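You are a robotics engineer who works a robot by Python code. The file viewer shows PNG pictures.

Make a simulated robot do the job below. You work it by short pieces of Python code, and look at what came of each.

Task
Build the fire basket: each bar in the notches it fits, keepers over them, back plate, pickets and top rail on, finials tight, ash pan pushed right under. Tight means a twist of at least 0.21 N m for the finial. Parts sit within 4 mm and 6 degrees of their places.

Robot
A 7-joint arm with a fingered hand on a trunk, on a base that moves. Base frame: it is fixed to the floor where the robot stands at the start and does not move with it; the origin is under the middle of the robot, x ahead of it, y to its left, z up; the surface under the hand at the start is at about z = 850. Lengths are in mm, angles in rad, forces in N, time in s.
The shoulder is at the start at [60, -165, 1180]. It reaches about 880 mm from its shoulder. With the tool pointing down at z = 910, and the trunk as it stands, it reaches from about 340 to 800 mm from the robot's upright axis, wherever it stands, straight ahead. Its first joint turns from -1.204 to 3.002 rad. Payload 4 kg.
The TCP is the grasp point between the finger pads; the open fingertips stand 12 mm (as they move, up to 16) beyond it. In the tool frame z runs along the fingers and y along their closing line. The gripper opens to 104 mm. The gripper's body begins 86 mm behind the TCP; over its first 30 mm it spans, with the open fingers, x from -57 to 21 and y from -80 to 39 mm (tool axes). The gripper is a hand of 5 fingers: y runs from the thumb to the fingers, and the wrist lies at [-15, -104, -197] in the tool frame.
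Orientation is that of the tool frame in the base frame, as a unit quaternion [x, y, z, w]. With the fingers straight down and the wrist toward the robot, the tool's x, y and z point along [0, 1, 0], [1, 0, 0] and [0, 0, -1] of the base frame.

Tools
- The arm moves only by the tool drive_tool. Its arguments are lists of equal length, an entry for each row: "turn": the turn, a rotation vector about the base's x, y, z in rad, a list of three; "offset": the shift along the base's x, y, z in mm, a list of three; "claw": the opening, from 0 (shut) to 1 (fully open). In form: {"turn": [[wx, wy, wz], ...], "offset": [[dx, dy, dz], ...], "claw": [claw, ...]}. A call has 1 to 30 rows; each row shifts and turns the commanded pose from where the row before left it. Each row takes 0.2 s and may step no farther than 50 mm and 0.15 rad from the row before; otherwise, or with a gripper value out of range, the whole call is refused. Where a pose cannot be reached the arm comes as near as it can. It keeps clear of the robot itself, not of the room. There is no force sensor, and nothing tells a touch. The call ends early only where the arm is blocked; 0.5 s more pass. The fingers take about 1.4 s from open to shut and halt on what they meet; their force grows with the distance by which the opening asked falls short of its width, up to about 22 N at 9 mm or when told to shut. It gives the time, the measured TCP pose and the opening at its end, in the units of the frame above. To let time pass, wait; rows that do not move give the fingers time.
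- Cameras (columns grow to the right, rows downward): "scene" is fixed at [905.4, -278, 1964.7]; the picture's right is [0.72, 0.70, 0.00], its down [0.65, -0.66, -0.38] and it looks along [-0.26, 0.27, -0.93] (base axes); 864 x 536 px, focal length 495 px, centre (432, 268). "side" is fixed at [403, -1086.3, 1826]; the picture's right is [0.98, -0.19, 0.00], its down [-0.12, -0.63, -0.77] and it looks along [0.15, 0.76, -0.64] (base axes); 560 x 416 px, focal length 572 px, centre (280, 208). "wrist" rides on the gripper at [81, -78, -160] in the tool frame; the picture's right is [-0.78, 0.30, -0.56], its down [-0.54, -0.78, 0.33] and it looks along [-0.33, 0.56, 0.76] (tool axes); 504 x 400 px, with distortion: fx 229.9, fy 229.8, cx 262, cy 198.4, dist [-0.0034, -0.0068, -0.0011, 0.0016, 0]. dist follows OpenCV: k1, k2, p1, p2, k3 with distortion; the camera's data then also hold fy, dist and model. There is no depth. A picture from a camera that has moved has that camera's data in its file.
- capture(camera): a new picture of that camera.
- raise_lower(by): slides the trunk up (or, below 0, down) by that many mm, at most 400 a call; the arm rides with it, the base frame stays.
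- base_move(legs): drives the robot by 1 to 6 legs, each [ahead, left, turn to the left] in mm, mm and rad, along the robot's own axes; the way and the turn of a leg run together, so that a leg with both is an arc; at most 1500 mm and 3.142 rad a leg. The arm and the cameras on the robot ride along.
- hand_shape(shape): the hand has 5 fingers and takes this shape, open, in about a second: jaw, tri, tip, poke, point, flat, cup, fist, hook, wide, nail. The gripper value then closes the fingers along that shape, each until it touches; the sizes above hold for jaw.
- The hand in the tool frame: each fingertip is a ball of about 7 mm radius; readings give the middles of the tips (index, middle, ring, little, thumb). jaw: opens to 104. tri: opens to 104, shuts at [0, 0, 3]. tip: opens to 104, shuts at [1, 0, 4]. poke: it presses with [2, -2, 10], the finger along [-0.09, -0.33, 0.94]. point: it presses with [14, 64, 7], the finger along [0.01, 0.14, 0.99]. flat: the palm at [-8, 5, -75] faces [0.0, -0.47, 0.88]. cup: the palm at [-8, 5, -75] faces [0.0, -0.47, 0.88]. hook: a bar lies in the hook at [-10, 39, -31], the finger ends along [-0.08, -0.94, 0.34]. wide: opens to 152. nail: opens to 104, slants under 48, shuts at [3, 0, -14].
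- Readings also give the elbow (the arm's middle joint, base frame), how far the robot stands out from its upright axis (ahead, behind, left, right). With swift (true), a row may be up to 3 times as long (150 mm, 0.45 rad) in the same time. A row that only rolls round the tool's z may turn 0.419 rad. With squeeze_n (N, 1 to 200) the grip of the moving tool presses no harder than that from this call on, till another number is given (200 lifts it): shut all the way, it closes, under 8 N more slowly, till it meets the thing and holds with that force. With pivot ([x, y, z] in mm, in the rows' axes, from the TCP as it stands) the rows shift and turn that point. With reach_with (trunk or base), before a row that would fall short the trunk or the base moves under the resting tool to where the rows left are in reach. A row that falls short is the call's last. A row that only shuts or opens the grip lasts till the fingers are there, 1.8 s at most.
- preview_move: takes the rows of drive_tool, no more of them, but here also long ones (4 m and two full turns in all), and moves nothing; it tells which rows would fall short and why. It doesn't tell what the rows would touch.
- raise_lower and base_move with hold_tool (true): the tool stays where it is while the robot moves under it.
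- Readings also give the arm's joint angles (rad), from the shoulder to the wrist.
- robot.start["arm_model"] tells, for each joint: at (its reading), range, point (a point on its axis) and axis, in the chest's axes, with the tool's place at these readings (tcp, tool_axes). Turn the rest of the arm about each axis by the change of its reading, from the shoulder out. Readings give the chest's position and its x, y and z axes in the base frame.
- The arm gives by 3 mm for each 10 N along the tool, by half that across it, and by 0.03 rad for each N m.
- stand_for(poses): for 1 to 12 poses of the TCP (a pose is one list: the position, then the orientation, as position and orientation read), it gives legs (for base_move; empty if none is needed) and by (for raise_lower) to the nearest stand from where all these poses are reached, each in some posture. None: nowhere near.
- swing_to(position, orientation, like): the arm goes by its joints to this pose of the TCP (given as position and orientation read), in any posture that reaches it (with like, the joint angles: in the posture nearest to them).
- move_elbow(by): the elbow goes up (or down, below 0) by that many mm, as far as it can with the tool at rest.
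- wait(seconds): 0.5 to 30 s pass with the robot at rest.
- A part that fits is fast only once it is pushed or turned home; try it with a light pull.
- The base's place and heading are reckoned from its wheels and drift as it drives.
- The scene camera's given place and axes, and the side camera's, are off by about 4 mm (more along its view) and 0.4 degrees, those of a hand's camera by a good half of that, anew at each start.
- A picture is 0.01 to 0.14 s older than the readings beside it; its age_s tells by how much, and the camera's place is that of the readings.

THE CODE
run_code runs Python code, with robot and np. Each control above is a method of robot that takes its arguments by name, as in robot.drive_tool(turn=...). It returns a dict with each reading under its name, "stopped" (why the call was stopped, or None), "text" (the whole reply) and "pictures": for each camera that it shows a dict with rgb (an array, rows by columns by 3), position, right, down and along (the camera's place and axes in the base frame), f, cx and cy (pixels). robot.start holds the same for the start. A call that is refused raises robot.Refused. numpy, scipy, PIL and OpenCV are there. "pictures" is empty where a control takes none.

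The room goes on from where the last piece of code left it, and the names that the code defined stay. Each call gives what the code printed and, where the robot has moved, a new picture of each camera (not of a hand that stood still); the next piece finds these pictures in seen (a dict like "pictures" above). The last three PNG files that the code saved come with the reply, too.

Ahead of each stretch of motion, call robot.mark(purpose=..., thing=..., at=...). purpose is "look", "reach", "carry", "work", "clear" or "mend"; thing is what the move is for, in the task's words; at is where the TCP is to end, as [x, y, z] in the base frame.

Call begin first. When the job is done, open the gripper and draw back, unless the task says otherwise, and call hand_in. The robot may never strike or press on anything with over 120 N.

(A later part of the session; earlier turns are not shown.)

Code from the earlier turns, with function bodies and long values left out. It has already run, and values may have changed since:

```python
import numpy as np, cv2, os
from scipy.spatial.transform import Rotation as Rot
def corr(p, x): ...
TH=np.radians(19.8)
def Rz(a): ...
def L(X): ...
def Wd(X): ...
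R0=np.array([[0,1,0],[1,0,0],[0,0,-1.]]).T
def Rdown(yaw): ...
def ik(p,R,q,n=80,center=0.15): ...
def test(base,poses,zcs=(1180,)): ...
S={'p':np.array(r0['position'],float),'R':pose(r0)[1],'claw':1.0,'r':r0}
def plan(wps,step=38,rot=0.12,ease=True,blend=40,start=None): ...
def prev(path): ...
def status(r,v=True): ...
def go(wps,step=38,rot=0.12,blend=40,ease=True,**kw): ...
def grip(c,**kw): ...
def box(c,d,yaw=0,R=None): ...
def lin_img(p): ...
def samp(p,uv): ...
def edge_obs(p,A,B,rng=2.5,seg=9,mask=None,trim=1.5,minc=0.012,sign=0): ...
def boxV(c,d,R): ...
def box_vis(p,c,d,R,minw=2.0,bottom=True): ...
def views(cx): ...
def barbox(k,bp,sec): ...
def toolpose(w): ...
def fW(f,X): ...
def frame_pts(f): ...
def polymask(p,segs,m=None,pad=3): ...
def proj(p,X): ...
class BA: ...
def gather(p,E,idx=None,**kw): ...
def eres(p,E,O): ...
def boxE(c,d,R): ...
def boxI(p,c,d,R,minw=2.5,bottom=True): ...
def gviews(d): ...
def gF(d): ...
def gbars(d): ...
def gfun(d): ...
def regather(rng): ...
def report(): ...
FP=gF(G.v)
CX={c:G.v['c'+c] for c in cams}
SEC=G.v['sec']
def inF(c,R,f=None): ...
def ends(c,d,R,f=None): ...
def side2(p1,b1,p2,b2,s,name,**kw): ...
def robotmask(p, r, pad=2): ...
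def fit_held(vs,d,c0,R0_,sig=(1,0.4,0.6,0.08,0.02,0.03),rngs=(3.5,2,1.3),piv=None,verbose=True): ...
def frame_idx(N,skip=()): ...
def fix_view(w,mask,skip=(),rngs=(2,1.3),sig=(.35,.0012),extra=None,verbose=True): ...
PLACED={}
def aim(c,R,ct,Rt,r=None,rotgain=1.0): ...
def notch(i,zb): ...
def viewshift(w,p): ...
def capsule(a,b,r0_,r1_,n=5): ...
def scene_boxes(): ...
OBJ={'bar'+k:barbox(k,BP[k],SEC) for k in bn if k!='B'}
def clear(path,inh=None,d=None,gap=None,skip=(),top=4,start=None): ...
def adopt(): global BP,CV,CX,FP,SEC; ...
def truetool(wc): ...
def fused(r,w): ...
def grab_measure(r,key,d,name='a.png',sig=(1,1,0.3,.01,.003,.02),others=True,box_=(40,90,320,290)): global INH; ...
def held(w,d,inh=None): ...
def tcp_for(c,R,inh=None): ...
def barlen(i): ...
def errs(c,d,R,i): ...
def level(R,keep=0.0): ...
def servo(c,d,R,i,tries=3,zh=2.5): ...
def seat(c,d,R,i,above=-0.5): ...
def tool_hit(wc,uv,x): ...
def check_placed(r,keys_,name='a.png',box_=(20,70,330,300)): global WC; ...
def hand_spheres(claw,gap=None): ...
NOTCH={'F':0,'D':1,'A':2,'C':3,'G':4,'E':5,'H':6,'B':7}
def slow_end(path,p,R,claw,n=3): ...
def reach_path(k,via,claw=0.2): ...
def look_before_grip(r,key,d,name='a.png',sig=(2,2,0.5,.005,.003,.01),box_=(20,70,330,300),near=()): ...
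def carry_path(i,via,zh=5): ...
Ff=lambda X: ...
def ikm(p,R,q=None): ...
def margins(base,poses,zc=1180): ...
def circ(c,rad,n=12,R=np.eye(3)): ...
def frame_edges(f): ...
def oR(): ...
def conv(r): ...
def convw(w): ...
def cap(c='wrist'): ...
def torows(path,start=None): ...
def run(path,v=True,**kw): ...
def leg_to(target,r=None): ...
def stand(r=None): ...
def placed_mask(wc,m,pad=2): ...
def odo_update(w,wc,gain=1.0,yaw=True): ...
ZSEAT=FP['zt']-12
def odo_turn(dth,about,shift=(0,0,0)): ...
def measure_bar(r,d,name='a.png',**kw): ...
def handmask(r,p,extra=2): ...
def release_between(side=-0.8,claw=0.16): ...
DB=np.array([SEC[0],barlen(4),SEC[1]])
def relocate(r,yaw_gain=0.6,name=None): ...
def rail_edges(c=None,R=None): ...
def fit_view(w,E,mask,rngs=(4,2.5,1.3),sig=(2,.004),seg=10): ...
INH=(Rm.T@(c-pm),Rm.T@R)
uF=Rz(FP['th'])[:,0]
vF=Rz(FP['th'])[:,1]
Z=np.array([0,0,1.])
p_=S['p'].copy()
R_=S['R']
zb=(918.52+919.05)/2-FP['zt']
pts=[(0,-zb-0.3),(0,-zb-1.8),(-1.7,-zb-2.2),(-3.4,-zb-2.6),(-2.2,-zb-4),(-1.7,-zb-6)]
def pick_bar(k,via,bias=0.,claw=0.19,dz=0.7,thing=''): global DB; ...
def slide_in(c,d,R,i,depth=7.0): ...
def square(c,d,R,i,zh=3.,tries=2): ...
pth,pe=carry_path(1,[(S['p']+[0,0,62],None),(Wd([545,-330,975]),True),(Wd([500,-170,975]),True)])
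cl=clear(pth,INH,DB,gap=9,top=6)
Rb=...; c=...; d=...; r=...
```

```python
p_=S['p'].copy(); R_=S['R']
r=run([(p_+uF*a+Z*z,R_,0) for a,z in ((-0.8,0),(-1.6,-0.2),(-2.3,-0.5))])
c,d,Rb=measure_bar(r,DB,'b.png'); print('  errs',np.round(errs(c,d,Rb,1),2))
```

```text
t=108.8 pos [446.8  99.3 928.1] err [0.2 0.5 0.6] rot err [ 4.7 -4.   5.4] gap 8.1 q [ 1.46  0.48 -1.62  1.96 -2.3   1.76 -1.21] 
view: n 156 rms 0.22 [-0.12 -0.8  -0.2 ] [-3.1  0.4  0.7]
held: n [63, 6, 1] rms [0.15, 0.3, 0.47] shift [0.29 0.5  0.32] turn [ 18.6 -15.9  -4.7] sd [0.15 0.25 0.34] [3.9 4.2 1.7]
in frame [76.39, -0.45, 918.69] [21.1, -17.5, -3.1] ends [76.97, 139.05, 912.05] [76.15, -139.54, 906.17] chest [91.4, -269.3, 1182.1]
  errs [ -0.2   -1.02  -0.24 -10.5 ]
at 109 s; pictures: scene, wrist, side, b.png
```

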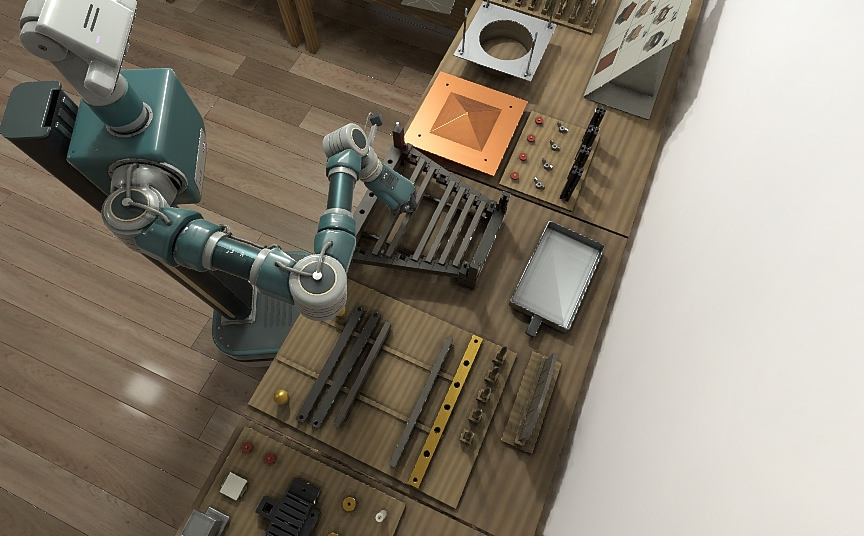

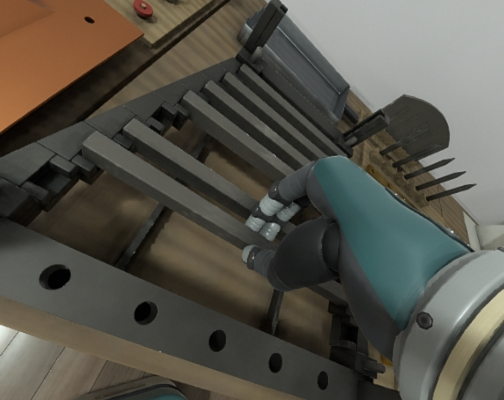

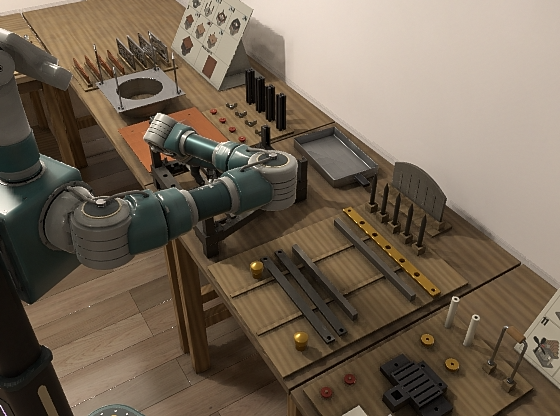

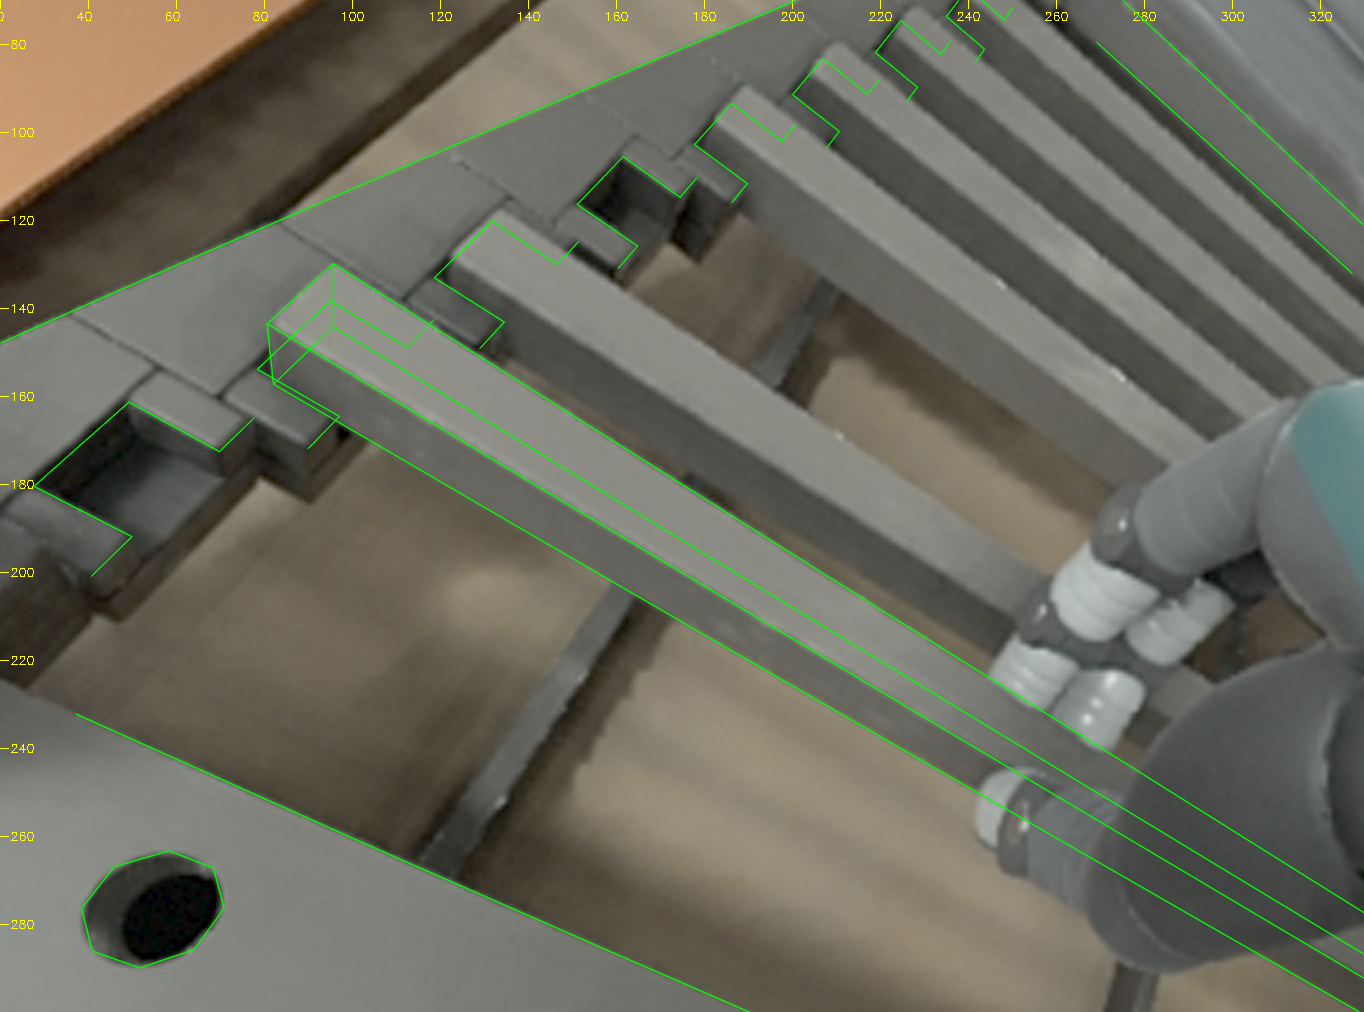

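```python
def slide_in(c,d,R,i,depth=7.0):
    e=errs(c,d,R,i); en=ends(c,d,R); zb=c[2]-d[2]/2-FP['zt']; m=(e[0]+e[1])/2; p_=S['p'].copy(); R_=S['R']; dv=-e[2]*0.7 if abs(e[2])>0.7 else 0.
    ht=abs(en[0][2]-en[1][2])/2; z1=-zb-ht-1.3; z2=min(-zb-depth,z1-2.5)
    if max(abs(e[0]),abs(e[1]))<0.7: pts=[(-m*0.5,-zb+ht+0.5),(-m*0.5,z1),(-m*0.5,(z1+z2)/2),(-m*0.5,z2)]
    else:
        s=np.sign(e[np.abs(e[:2]).argmax()]); s0=s*max(0,-min(s*e[0],s*e[1])-0.6); s1=-m-s*0.8
        pts=[(s0,-zb+ht+0.3),(s0,z1),((s0+s1)/2,z1-0.3),(s1,z1-0.6),(s1,(z1+z2)/2),(s1+s*0.4,z2)]
    r=run([(p_+uF*a+vF*dv+Z*z,R_,0) for a,z in pts])
    c,d,R=measure_bar(r,d,'b.png'); print('  errs',np.round(errs(c,d,R,i),2)); return c,d,R
robot.mark(purpose='clear',thing='second longest bar',at=(S['p']+[0,0,31]).tolist())
r=run(release_between(side=0))
PLACED['D']=(notch(1,ZSEAT),DB,Rz(FP['th']))
check_placed(r,['D'],'b.png')
ok=pick_bar('F',[(Wd([530,-220,978]),Rdown(TH),0.21)],claw=0.21,dz=1.2,thing='longest bar')
```

```text
t=111.5 pos [446.6  98.4 957.3] err [-0.  -0.4 -0.8] rot err [3.6 1.6 2.6] gap 16.6 q [ 1.51  0.48 -1.58  1.97 -2.24  1.79 -1.23] 
view: n 160 rms 0.23 [-0.09 -0.47 -0.86] [-2.5  0.4 -0.2]
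held: n [66, 6, 3] rms [0.28, 0.18, 0.7] shift [ 1.1  -0.37 -0.25] turn [ -5.4 -18.7  -1.7] sd [0.18 0.28 0.47] [3.8 4.8 1.5]
D [ 7.84e+01 -4.00e-01  9.14e+02] [ -5. -19.  -2.] ends [78.78, 138.88, 903.67] [78.3, -139.77, 905.18]
clear: hand-barF 3.3@15, hand-rail 16.9@15, hand-table 21.9@15, hand-pA 24.4@0 of 16
t=115.6 pos [ 802.8 -180.9  902.8] err [ 0.7  0.2 -1.1] rot err [2.8 0.5 0.9] gap 20.3 q [ 1.35  1.4  -1.55  1.66 -2.17  0.95 -2.15] 
held: n [74] rms [0.24] shift [-0.06 -1.64 -1.05] turn [-0.4 -4.7  0.5] sd [0.22 0.26 0.54] [2.8 3.3 1.2]
to go [ -1.36  -1.09 -20.82]
t=116.7 pos [ 802.  -182.7  884.1] err [ 0.8 -0.2  1.1] rot err [2.8 0.5 0.9] gap 20.3 q [ 1.4   1.4  -1.67  1.66 -2.19  0.89 -2.1 ] 
held: n [65] rms [0.09] shift [-0.47  0.79 -0.11] turn [-0.2 -2.3 -0.4] sd [0.23 0.26 0.5 ] [2.8 3.2 1.3]
thing in tool [ 0.6  -0.03 10.  ] [-4.1 -5.3 -0.5] [[9.8, 18.3, 4.1], [-9.1, 17.5, 4.8], [-25.2, -7.3, -55.4], [-35.8, -7.6, -62.0], [0.1, -17.4, 3.6]]
t=118.0 pos [ 801.2 -181.9  882. ] err [ 0.   0.6 -1. ] rot err [ 3.3 -2.3  3.7] gap 9.9 q [ 1.4   1.4  -1.67  1.66 -2.19  0.89 -2.1 ] 
[[8.5, 10.9, 4.3], [-9.2, 11.1, 3.3], [-25.2, -6.8, -60.2], [-36.7, -7.9, -67.1], [-0.2, -12.5, 2.2]]
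held: n [61] rms [0.09] shift [-1.16  0.93 -0.37] turn [-0.4 -4.7  3.2] sd [0.23 0.26 0.52] [2.8 3.9 1.3]
in hand [ 0.06 -0.52  8.95] [-4.2 -6.1  1.2]
at 118 s; pictures: scene, wrist, side, b.png, a.png
```

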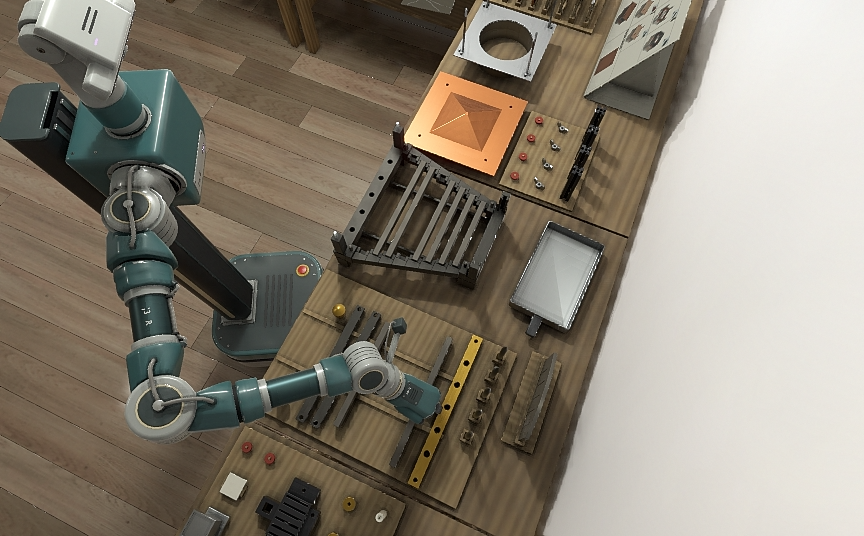

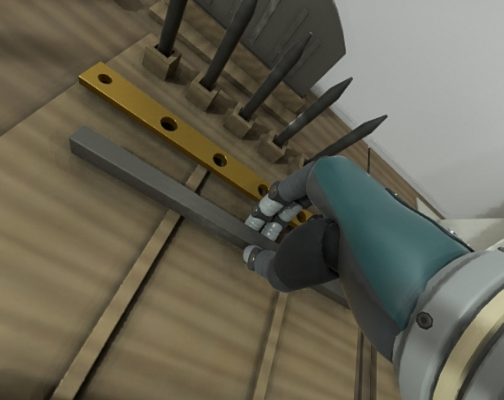

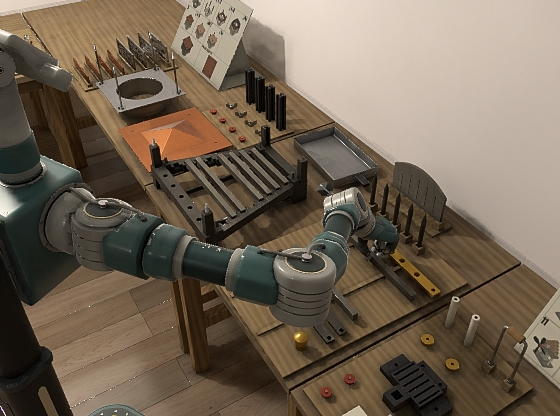

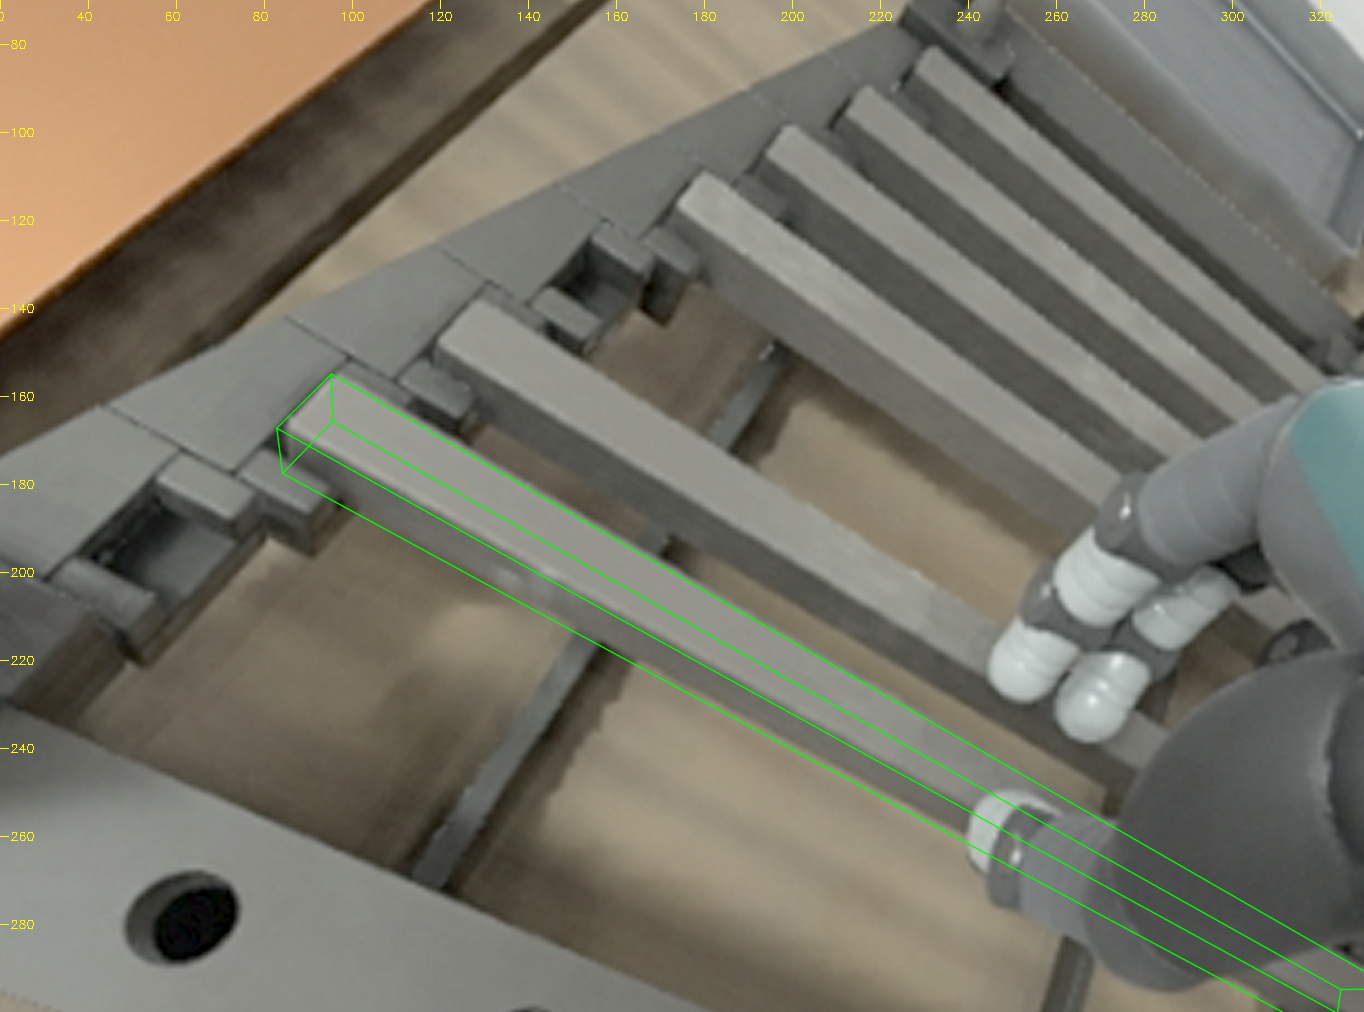

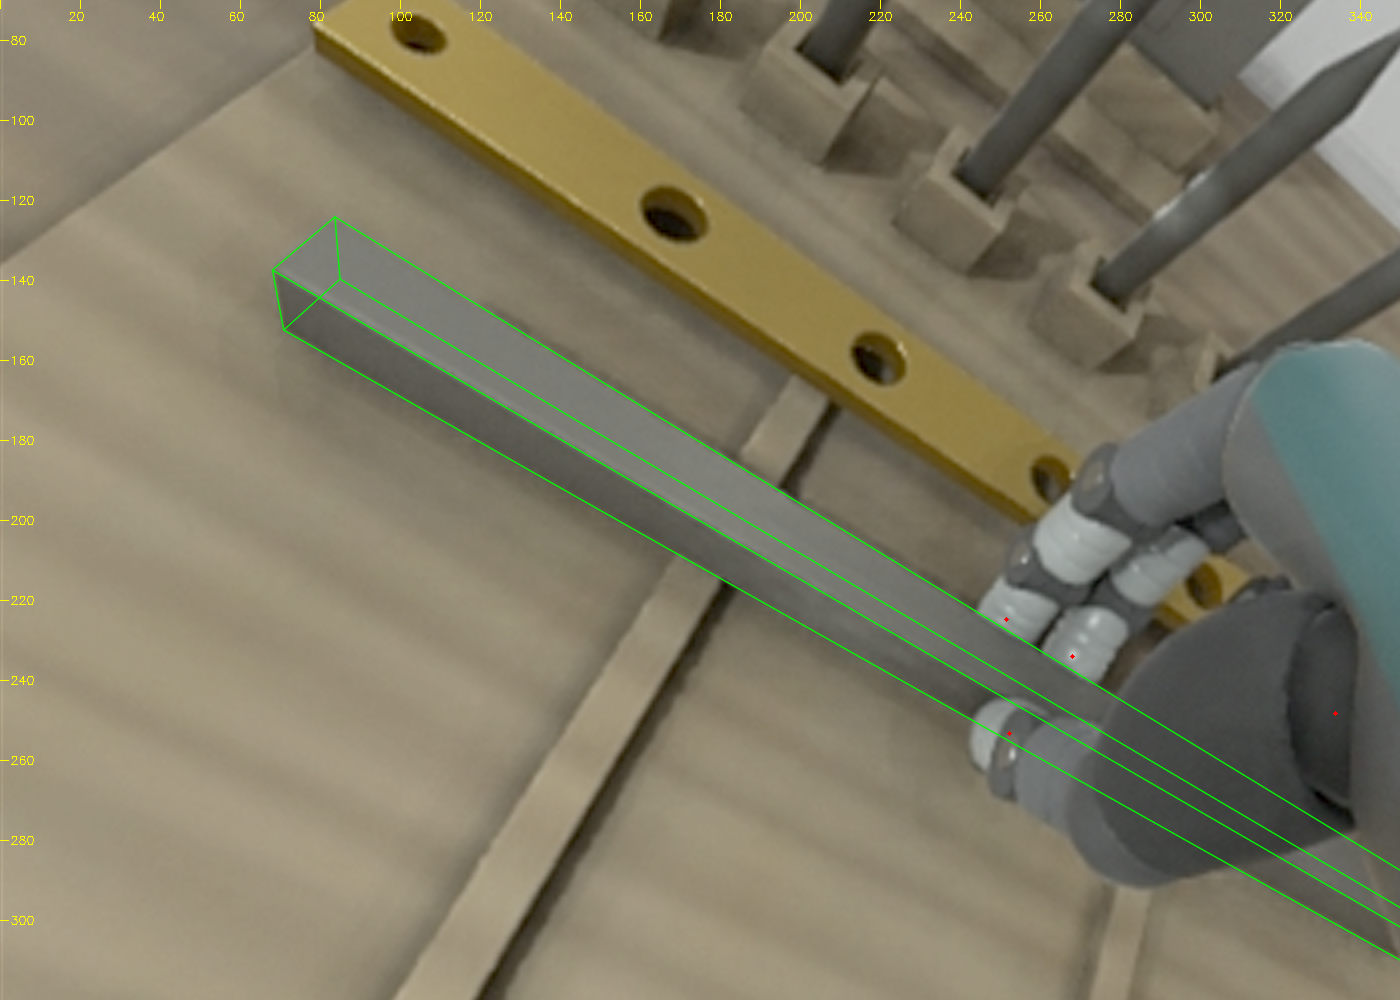

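```python
INH=(INH[0],INH[1]@Rot.from_rotvec([0.011,0,0.008]).as_matrix())
pe,Re=tcp_for(notch(0,FP['zt']+5.5),Rz(FP['th']))
pth=plan([(S['p']+[0,0,62],None,0),(Wd([570,-330,975]),Re,0),(Wd([490,-110,975]),Re,0),(pe+Wd([4,0,33]),Re,0),(pe+[0,0,10],Re,0)],step=34,rot=0.11,blend=45); pth=slow_end(pth,pe,Re,0,2)
cl=clear(pth,INH,DB,gap=9,top=8)
robot.mark(purpose='carry',thing='longest bar',at=(pe-[0,0,12]).tolist())
if cl>4:
    r=run([(S['p']+[0,0,6],S['R'],0)]+pth); print(r['fingertips'])
    c,d,Rb=measure_bar(r,DB); c,d,Rb,ok=square(c,d,Rb,0)
    if ok: c,d,Rb=slide_in(c,d,Rb,0)
```

```text
clear: held-strL 6.2@19, held-strR 6.2@19, hand-pD 9.9@19, held-pinFL 12.4@17, held-pinFR 12.4@17, held-pD 16.5@19, held-table 19.5@0, held-roof 19.7@19 of 20
t=122.7 pos [419.5  88.6 941.4] err [ 0.3 -0.8  0.7] rot err [-1.5 -3.7 -0.9] gap 9.0 q [ 1.58  0.42 -1.71  2.01 -2.18  1.77 -1.08] 
[[8.5, 10.9, 4.3], [-8.6, 11.8, 4.5], [-25.3, -4.3, -66.3], [-37.0, -6.4, -71.5], [-0.4, -10.7, 2.3]]
view: n 127 rms 0.18 [ 0.12 -0.48 -0.62] [-2.5 -0.  -0.2]
held: n [64, 3, 7] rms [0.22, 0.34, 0.16] shift [0.07 0.21 0.01] turn [17.4 23.2  9.7] sd [0.16 0.23 0.35] [3.2 4.3 1.5]
in frame [47.02, -0.23, 932.43] [14.0, 24.2, 6.6] ends [45.84, 147.21, 924.92] [47.73, -147.4, 920.78] chest [92.2, -268.4, 1181.7]
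  errs [-1.33  0.56 -0.09  4.11]
t=124.8 pos [419.8  88.8 927.9] err [-0.1 -0.9  0.4] rot err [-1.5 -3.7 -0.9] gap 8.9 q [ 1.56  0.42 -1.73  2.   -2.21  1.76 -1.07] 
view: n 131 rms 0.16 [-0.87  0.03 -0.71] [-1.1  0.2  0.3]
held: n [64, 3, 6] rms [0.19, 0.14, 0.28] shift [ 0.02  0.7  -0.22] turn [11.9 20.3  3.9] sd [0.16 0.25 0.36] [3.6 4.2 1.6]
in frame [47.05, 0.92, 918.67] [8.7, 18.7, 0.8] ends [46.76, 148.33, 910.36] [46.99, -146.31, 907.81] chest [91.7, -268.6, 1181.7]
  errs [-0.41 -0.18  1.01 -8.86]
at 125 s; pictures: scene, wrist, side, a.png, b.png
```

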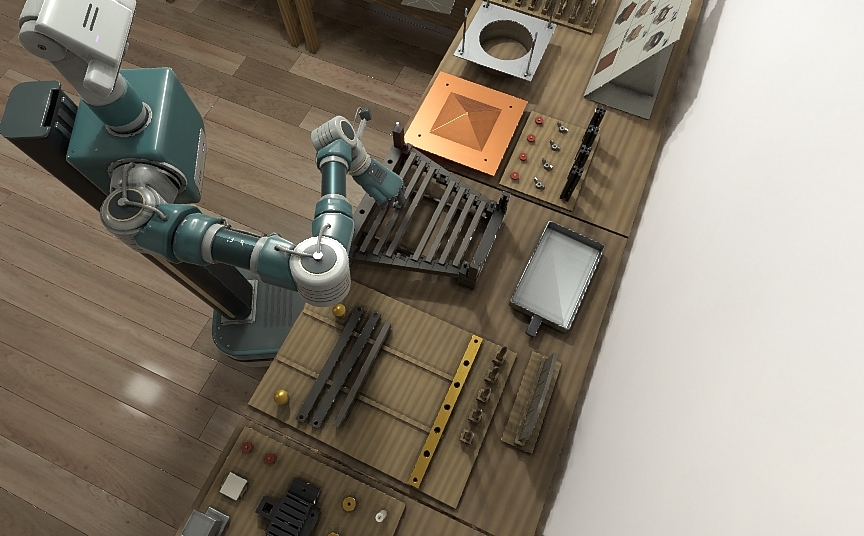

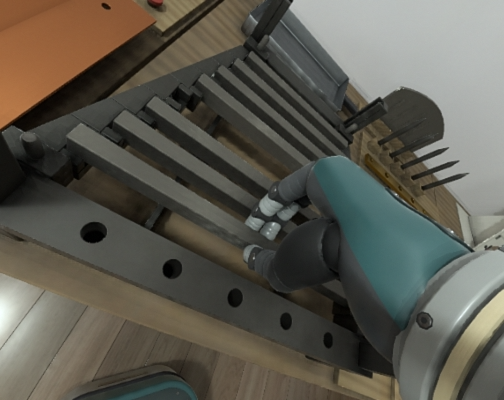

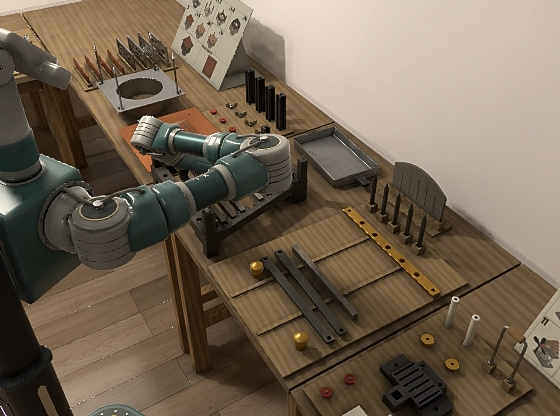

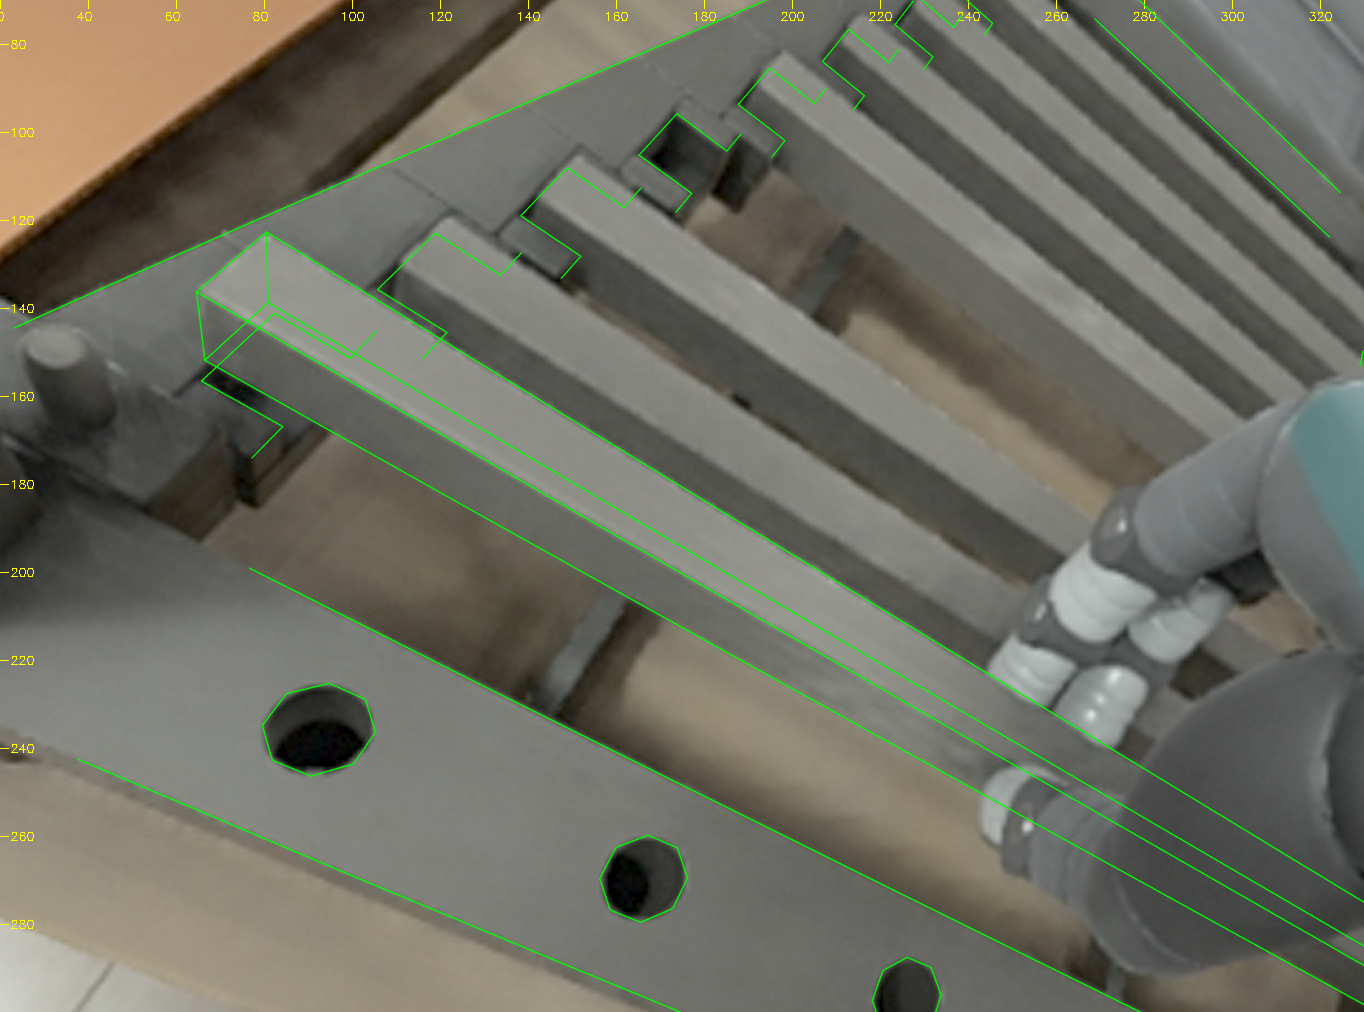

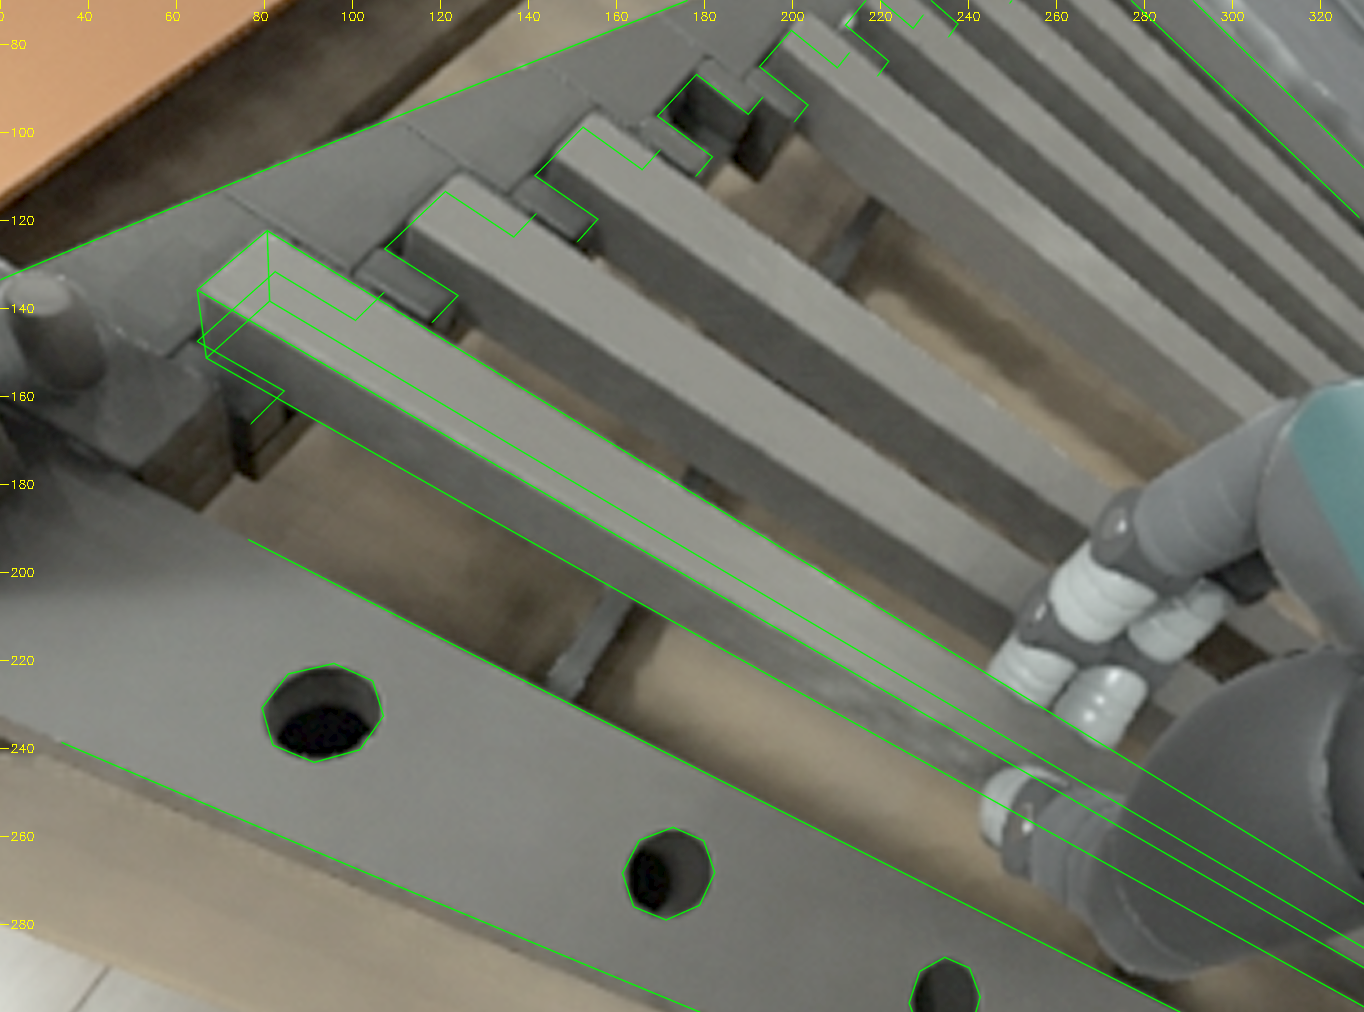

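```python
robot.mark(purpose='clear',thing='longest bar',at=(S['p']+[0,0,31]).tolist())
r=run(release_between(side=-0.5))
PLACED['F']=(notch(0,ZSEAT),DB,Rz(FP['th']))
check_placed(r,['F'],'b.png')
ok=pick_bar('C',[(Wd([500,-130,975]),Rdown(TH),0.2),(Wd([540,-300,975]),Rdown(TH),0.2)],claw=0.2,dz=0.6,thing='last bar')
```

```text
t=126.9 pos [419.5  89.6 956.9] err [ 0.1  0.1 -1. ] rot err [ 0.2 -4.8 -0.9] gap 16.3 q [ 1.6   0.43 -1.69  2.01 -2.15  1.78 -1.09] 
view: n 125 rms 0.36 [-0.07  0.02 -0.18] [-2.7 -0.8 -0.9]
held: n [74, 4, 5] rms [0.28, 0.15, 0.4] shift [-0.31  1.55  0.14] turn [-8.2 -7.9 -1.6] sd [0.15 0.31 0.4 ] [3.9 4.4 1.5]
F [ 46.9   1.5 914.4] [-8. -8. -2.] ends [47.21, 148.75, 903.61] [46.73, -145.89, 906.01]
clear: hand-barC 2.7@14, hand-keep1 8.3@14, hand-table 22.4@14, hand-pD 24.1@0 of 15
t=130.8 pos [ 669.7 -232.1  905.1] err [-0.1 -0.3  0.7] rot err [-3.9 -2.1 -0.8] gap 20.2 q [ 1.52  1.69 -1.79  2.2  -2.36  1.08 -1.89] 
held: n [58] rms [0.29] shift [-0.44 -1.19 -0.25] turn [-3.3 -4.3 -0.9] sd [0.14 0.18 0.35] [2.7 3.5 1.2]
to go [ -0.44  -1.09 -21.28]
t=132.2 pos [ 670.9 -233.3  882.5] err [ 1.1 -0.3 -0.6] rot err [-3.9 -2.1 -0.8] gap 20.2 q [ 1.48  1.67 -1.83  2.18 -2.42  1.03 -1.83] 
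held: n [53] rms [0.2] shift [ 0.98 -0.23 -0.23] turn [-0.9 -3.1 -0.3] sd [0.19 0.18 0.42] [2.7 3.5 1.3]
thing in tool [-0.06 -0.62  8.51] [ 1.1 -6.3  0.5] [[8.7, 16.2, 4.2], [-9.1, 16.7, 4.5], [-25.1, -7.3, -56.2], [-37.1, -7.7, -62.0], [0.0, -18.5, 3.3]]
t=133.1 pos [ 670.8 -233.1  882.1] err [ 1.  -0.1 -1. ] rot err [-5.6 -1.  -0.8] gap 10.2 q [ 1.48  1.67 -1.83  2.18 -2.42  1.03 -1.83] 
[[9.4, 10.0, 4.2], [-9.2, 11.1, 3.6], [-25.2, -7.2, -57.4], [-35.8, -8.0, -63.8], [0.6, -13.8, 2.1]]
held: n [49] rms [0.25] shift [ 0.57  0.24 -0.32] turn [-0.9 -3.4  5.5] sd [0.25 0.22 0.55] [2.9 4.5 1.4]
in hand [ 0.2  -1.01  8.13] [ 1.7 -7.6  6.2]
at 133 s; pictures: scene, wrist, side, b.png, a.png
```

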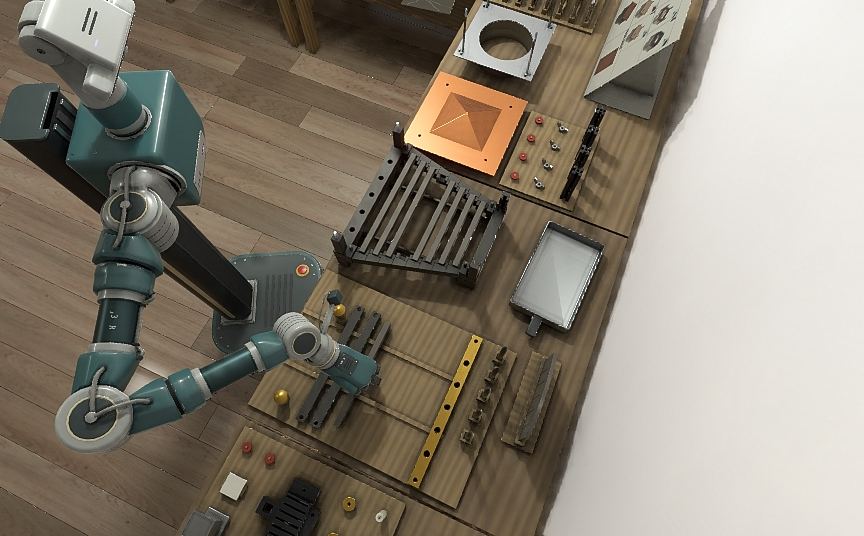

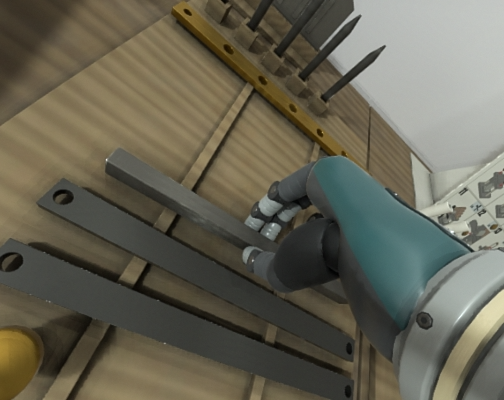

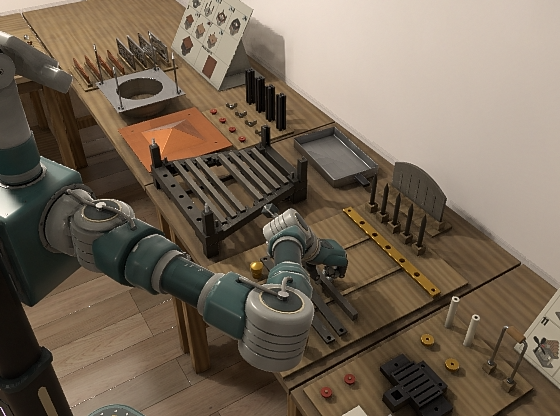

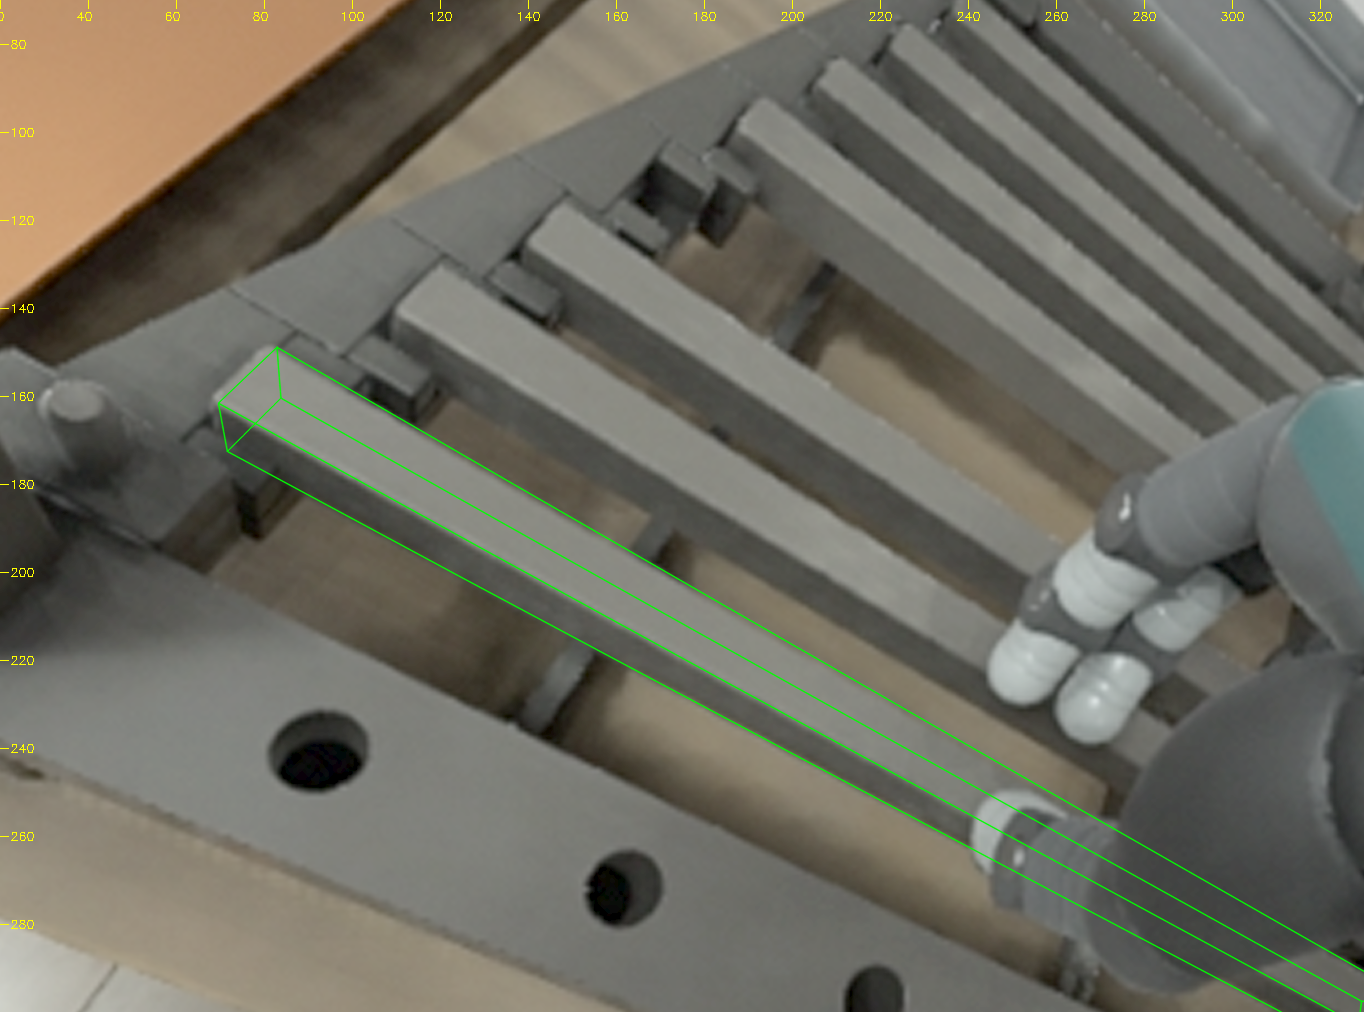

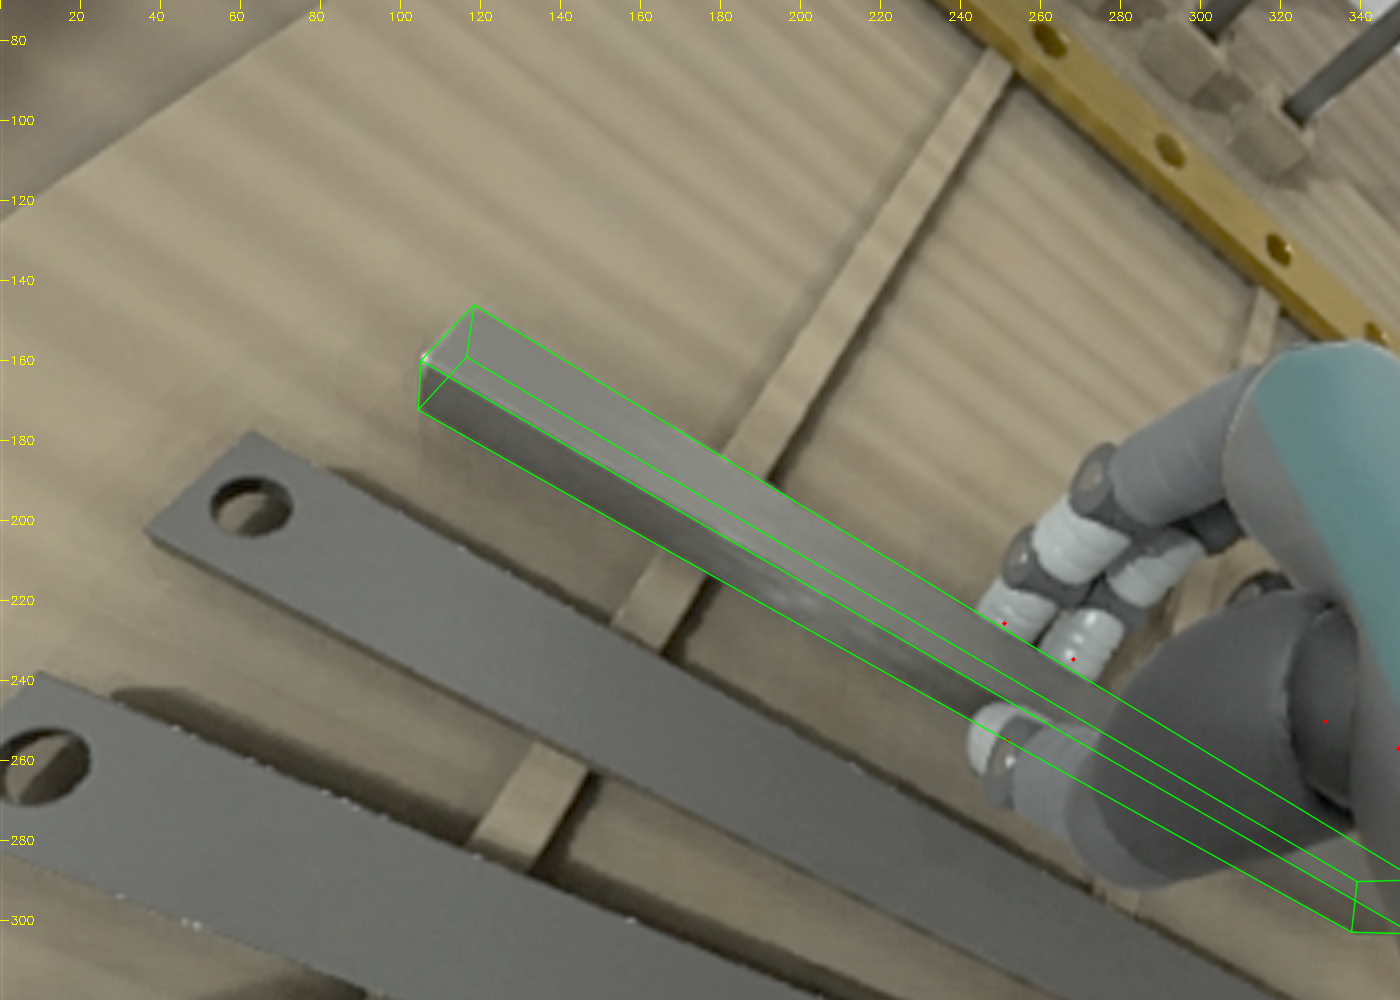

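```python
import inspect
print(S['p'],S['claw'],DB,INH[0])
print(OBJ.keys(),PLACED.keys())
INH=(INH[0],INH[1]@Rot.from_rotvec([0.011,0,0.008]).as_matrix())
pth,pe=carry_path(3,[(S['p']+[0,0,62],None),(Wd([545,-330,975]),True)])
print(len(pth),pe)
print(clear(pth,INH,DB,gap=9))
```

```text
[ 669.80192638 -232.97015415  883.12179135] 0.0 [ 13.53556031 246.65        19.17741553] [ 0.20339321 -1.00911693  8.13434892]
dict_keys(['fin1', 'fin2', 'pk1', 'pk2', 'pk3', 'pk4', 'pk5', 'plate', 'keep1', 'keep2', 'rail', 'pan', 'roof', 'columns', 'sock1', 'pkt1', 'sock2', 'pkt2', 'sock3', 'pkt3', 'sock4', 'pkt4', 'sock5', 'pkt5']) dict_keys(['B', 'H', 'A', 'E', 'G', 'D', 'F'])
17 [503.86442378 121.34748509 939.38992034]
clear: held-strL 5.7@16, held-strR 5.7@16, hand-pG 8.5@16, hand-pA 11.2@16 of 17
5.67267077622887
at 133 s; pictures: none, as the robot has not moved
```

```python
robot.mark(purpose="carry",thing="last bar to its notches",at=[float(x) for x in pe])
r=run([(S['p']+[0,0,6],S['R'],0)]+pth)
c,d,Rb=measure_bar(r,DB)
```

```text
t=137.2 pos [504.6 121.2 940.8] err [ 0.7 -0.2  1.4] rot err [ 1.8  3.7 -3.2] gap 8.7 q [ 1.49  0.51 -1.6   1.8  -2.28  1.67 -1.36] 
view: n 51 rms 0.35 [-0.28 -1.01 -0.78] [-1.9 -1.5 -0.8]
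held: n [54, 3, 0] rms [0.12, 0.26] shift [ 0.12 -0.54  0.66] turn [-13.7  26.9 -23.5] sd [0.17 0.22 0.38] [5.3 4.6 2.4]
in frame [138.01, 0.05, 932.83] [-10.0, 32.5, -27.4] ends [141.05, 123.23, 921.96] [134.34, -123.31, 924.53] chest [92.3, -269.3, 1184.4]
at 137 s; pictures: scene, wrist, side, a.png
```

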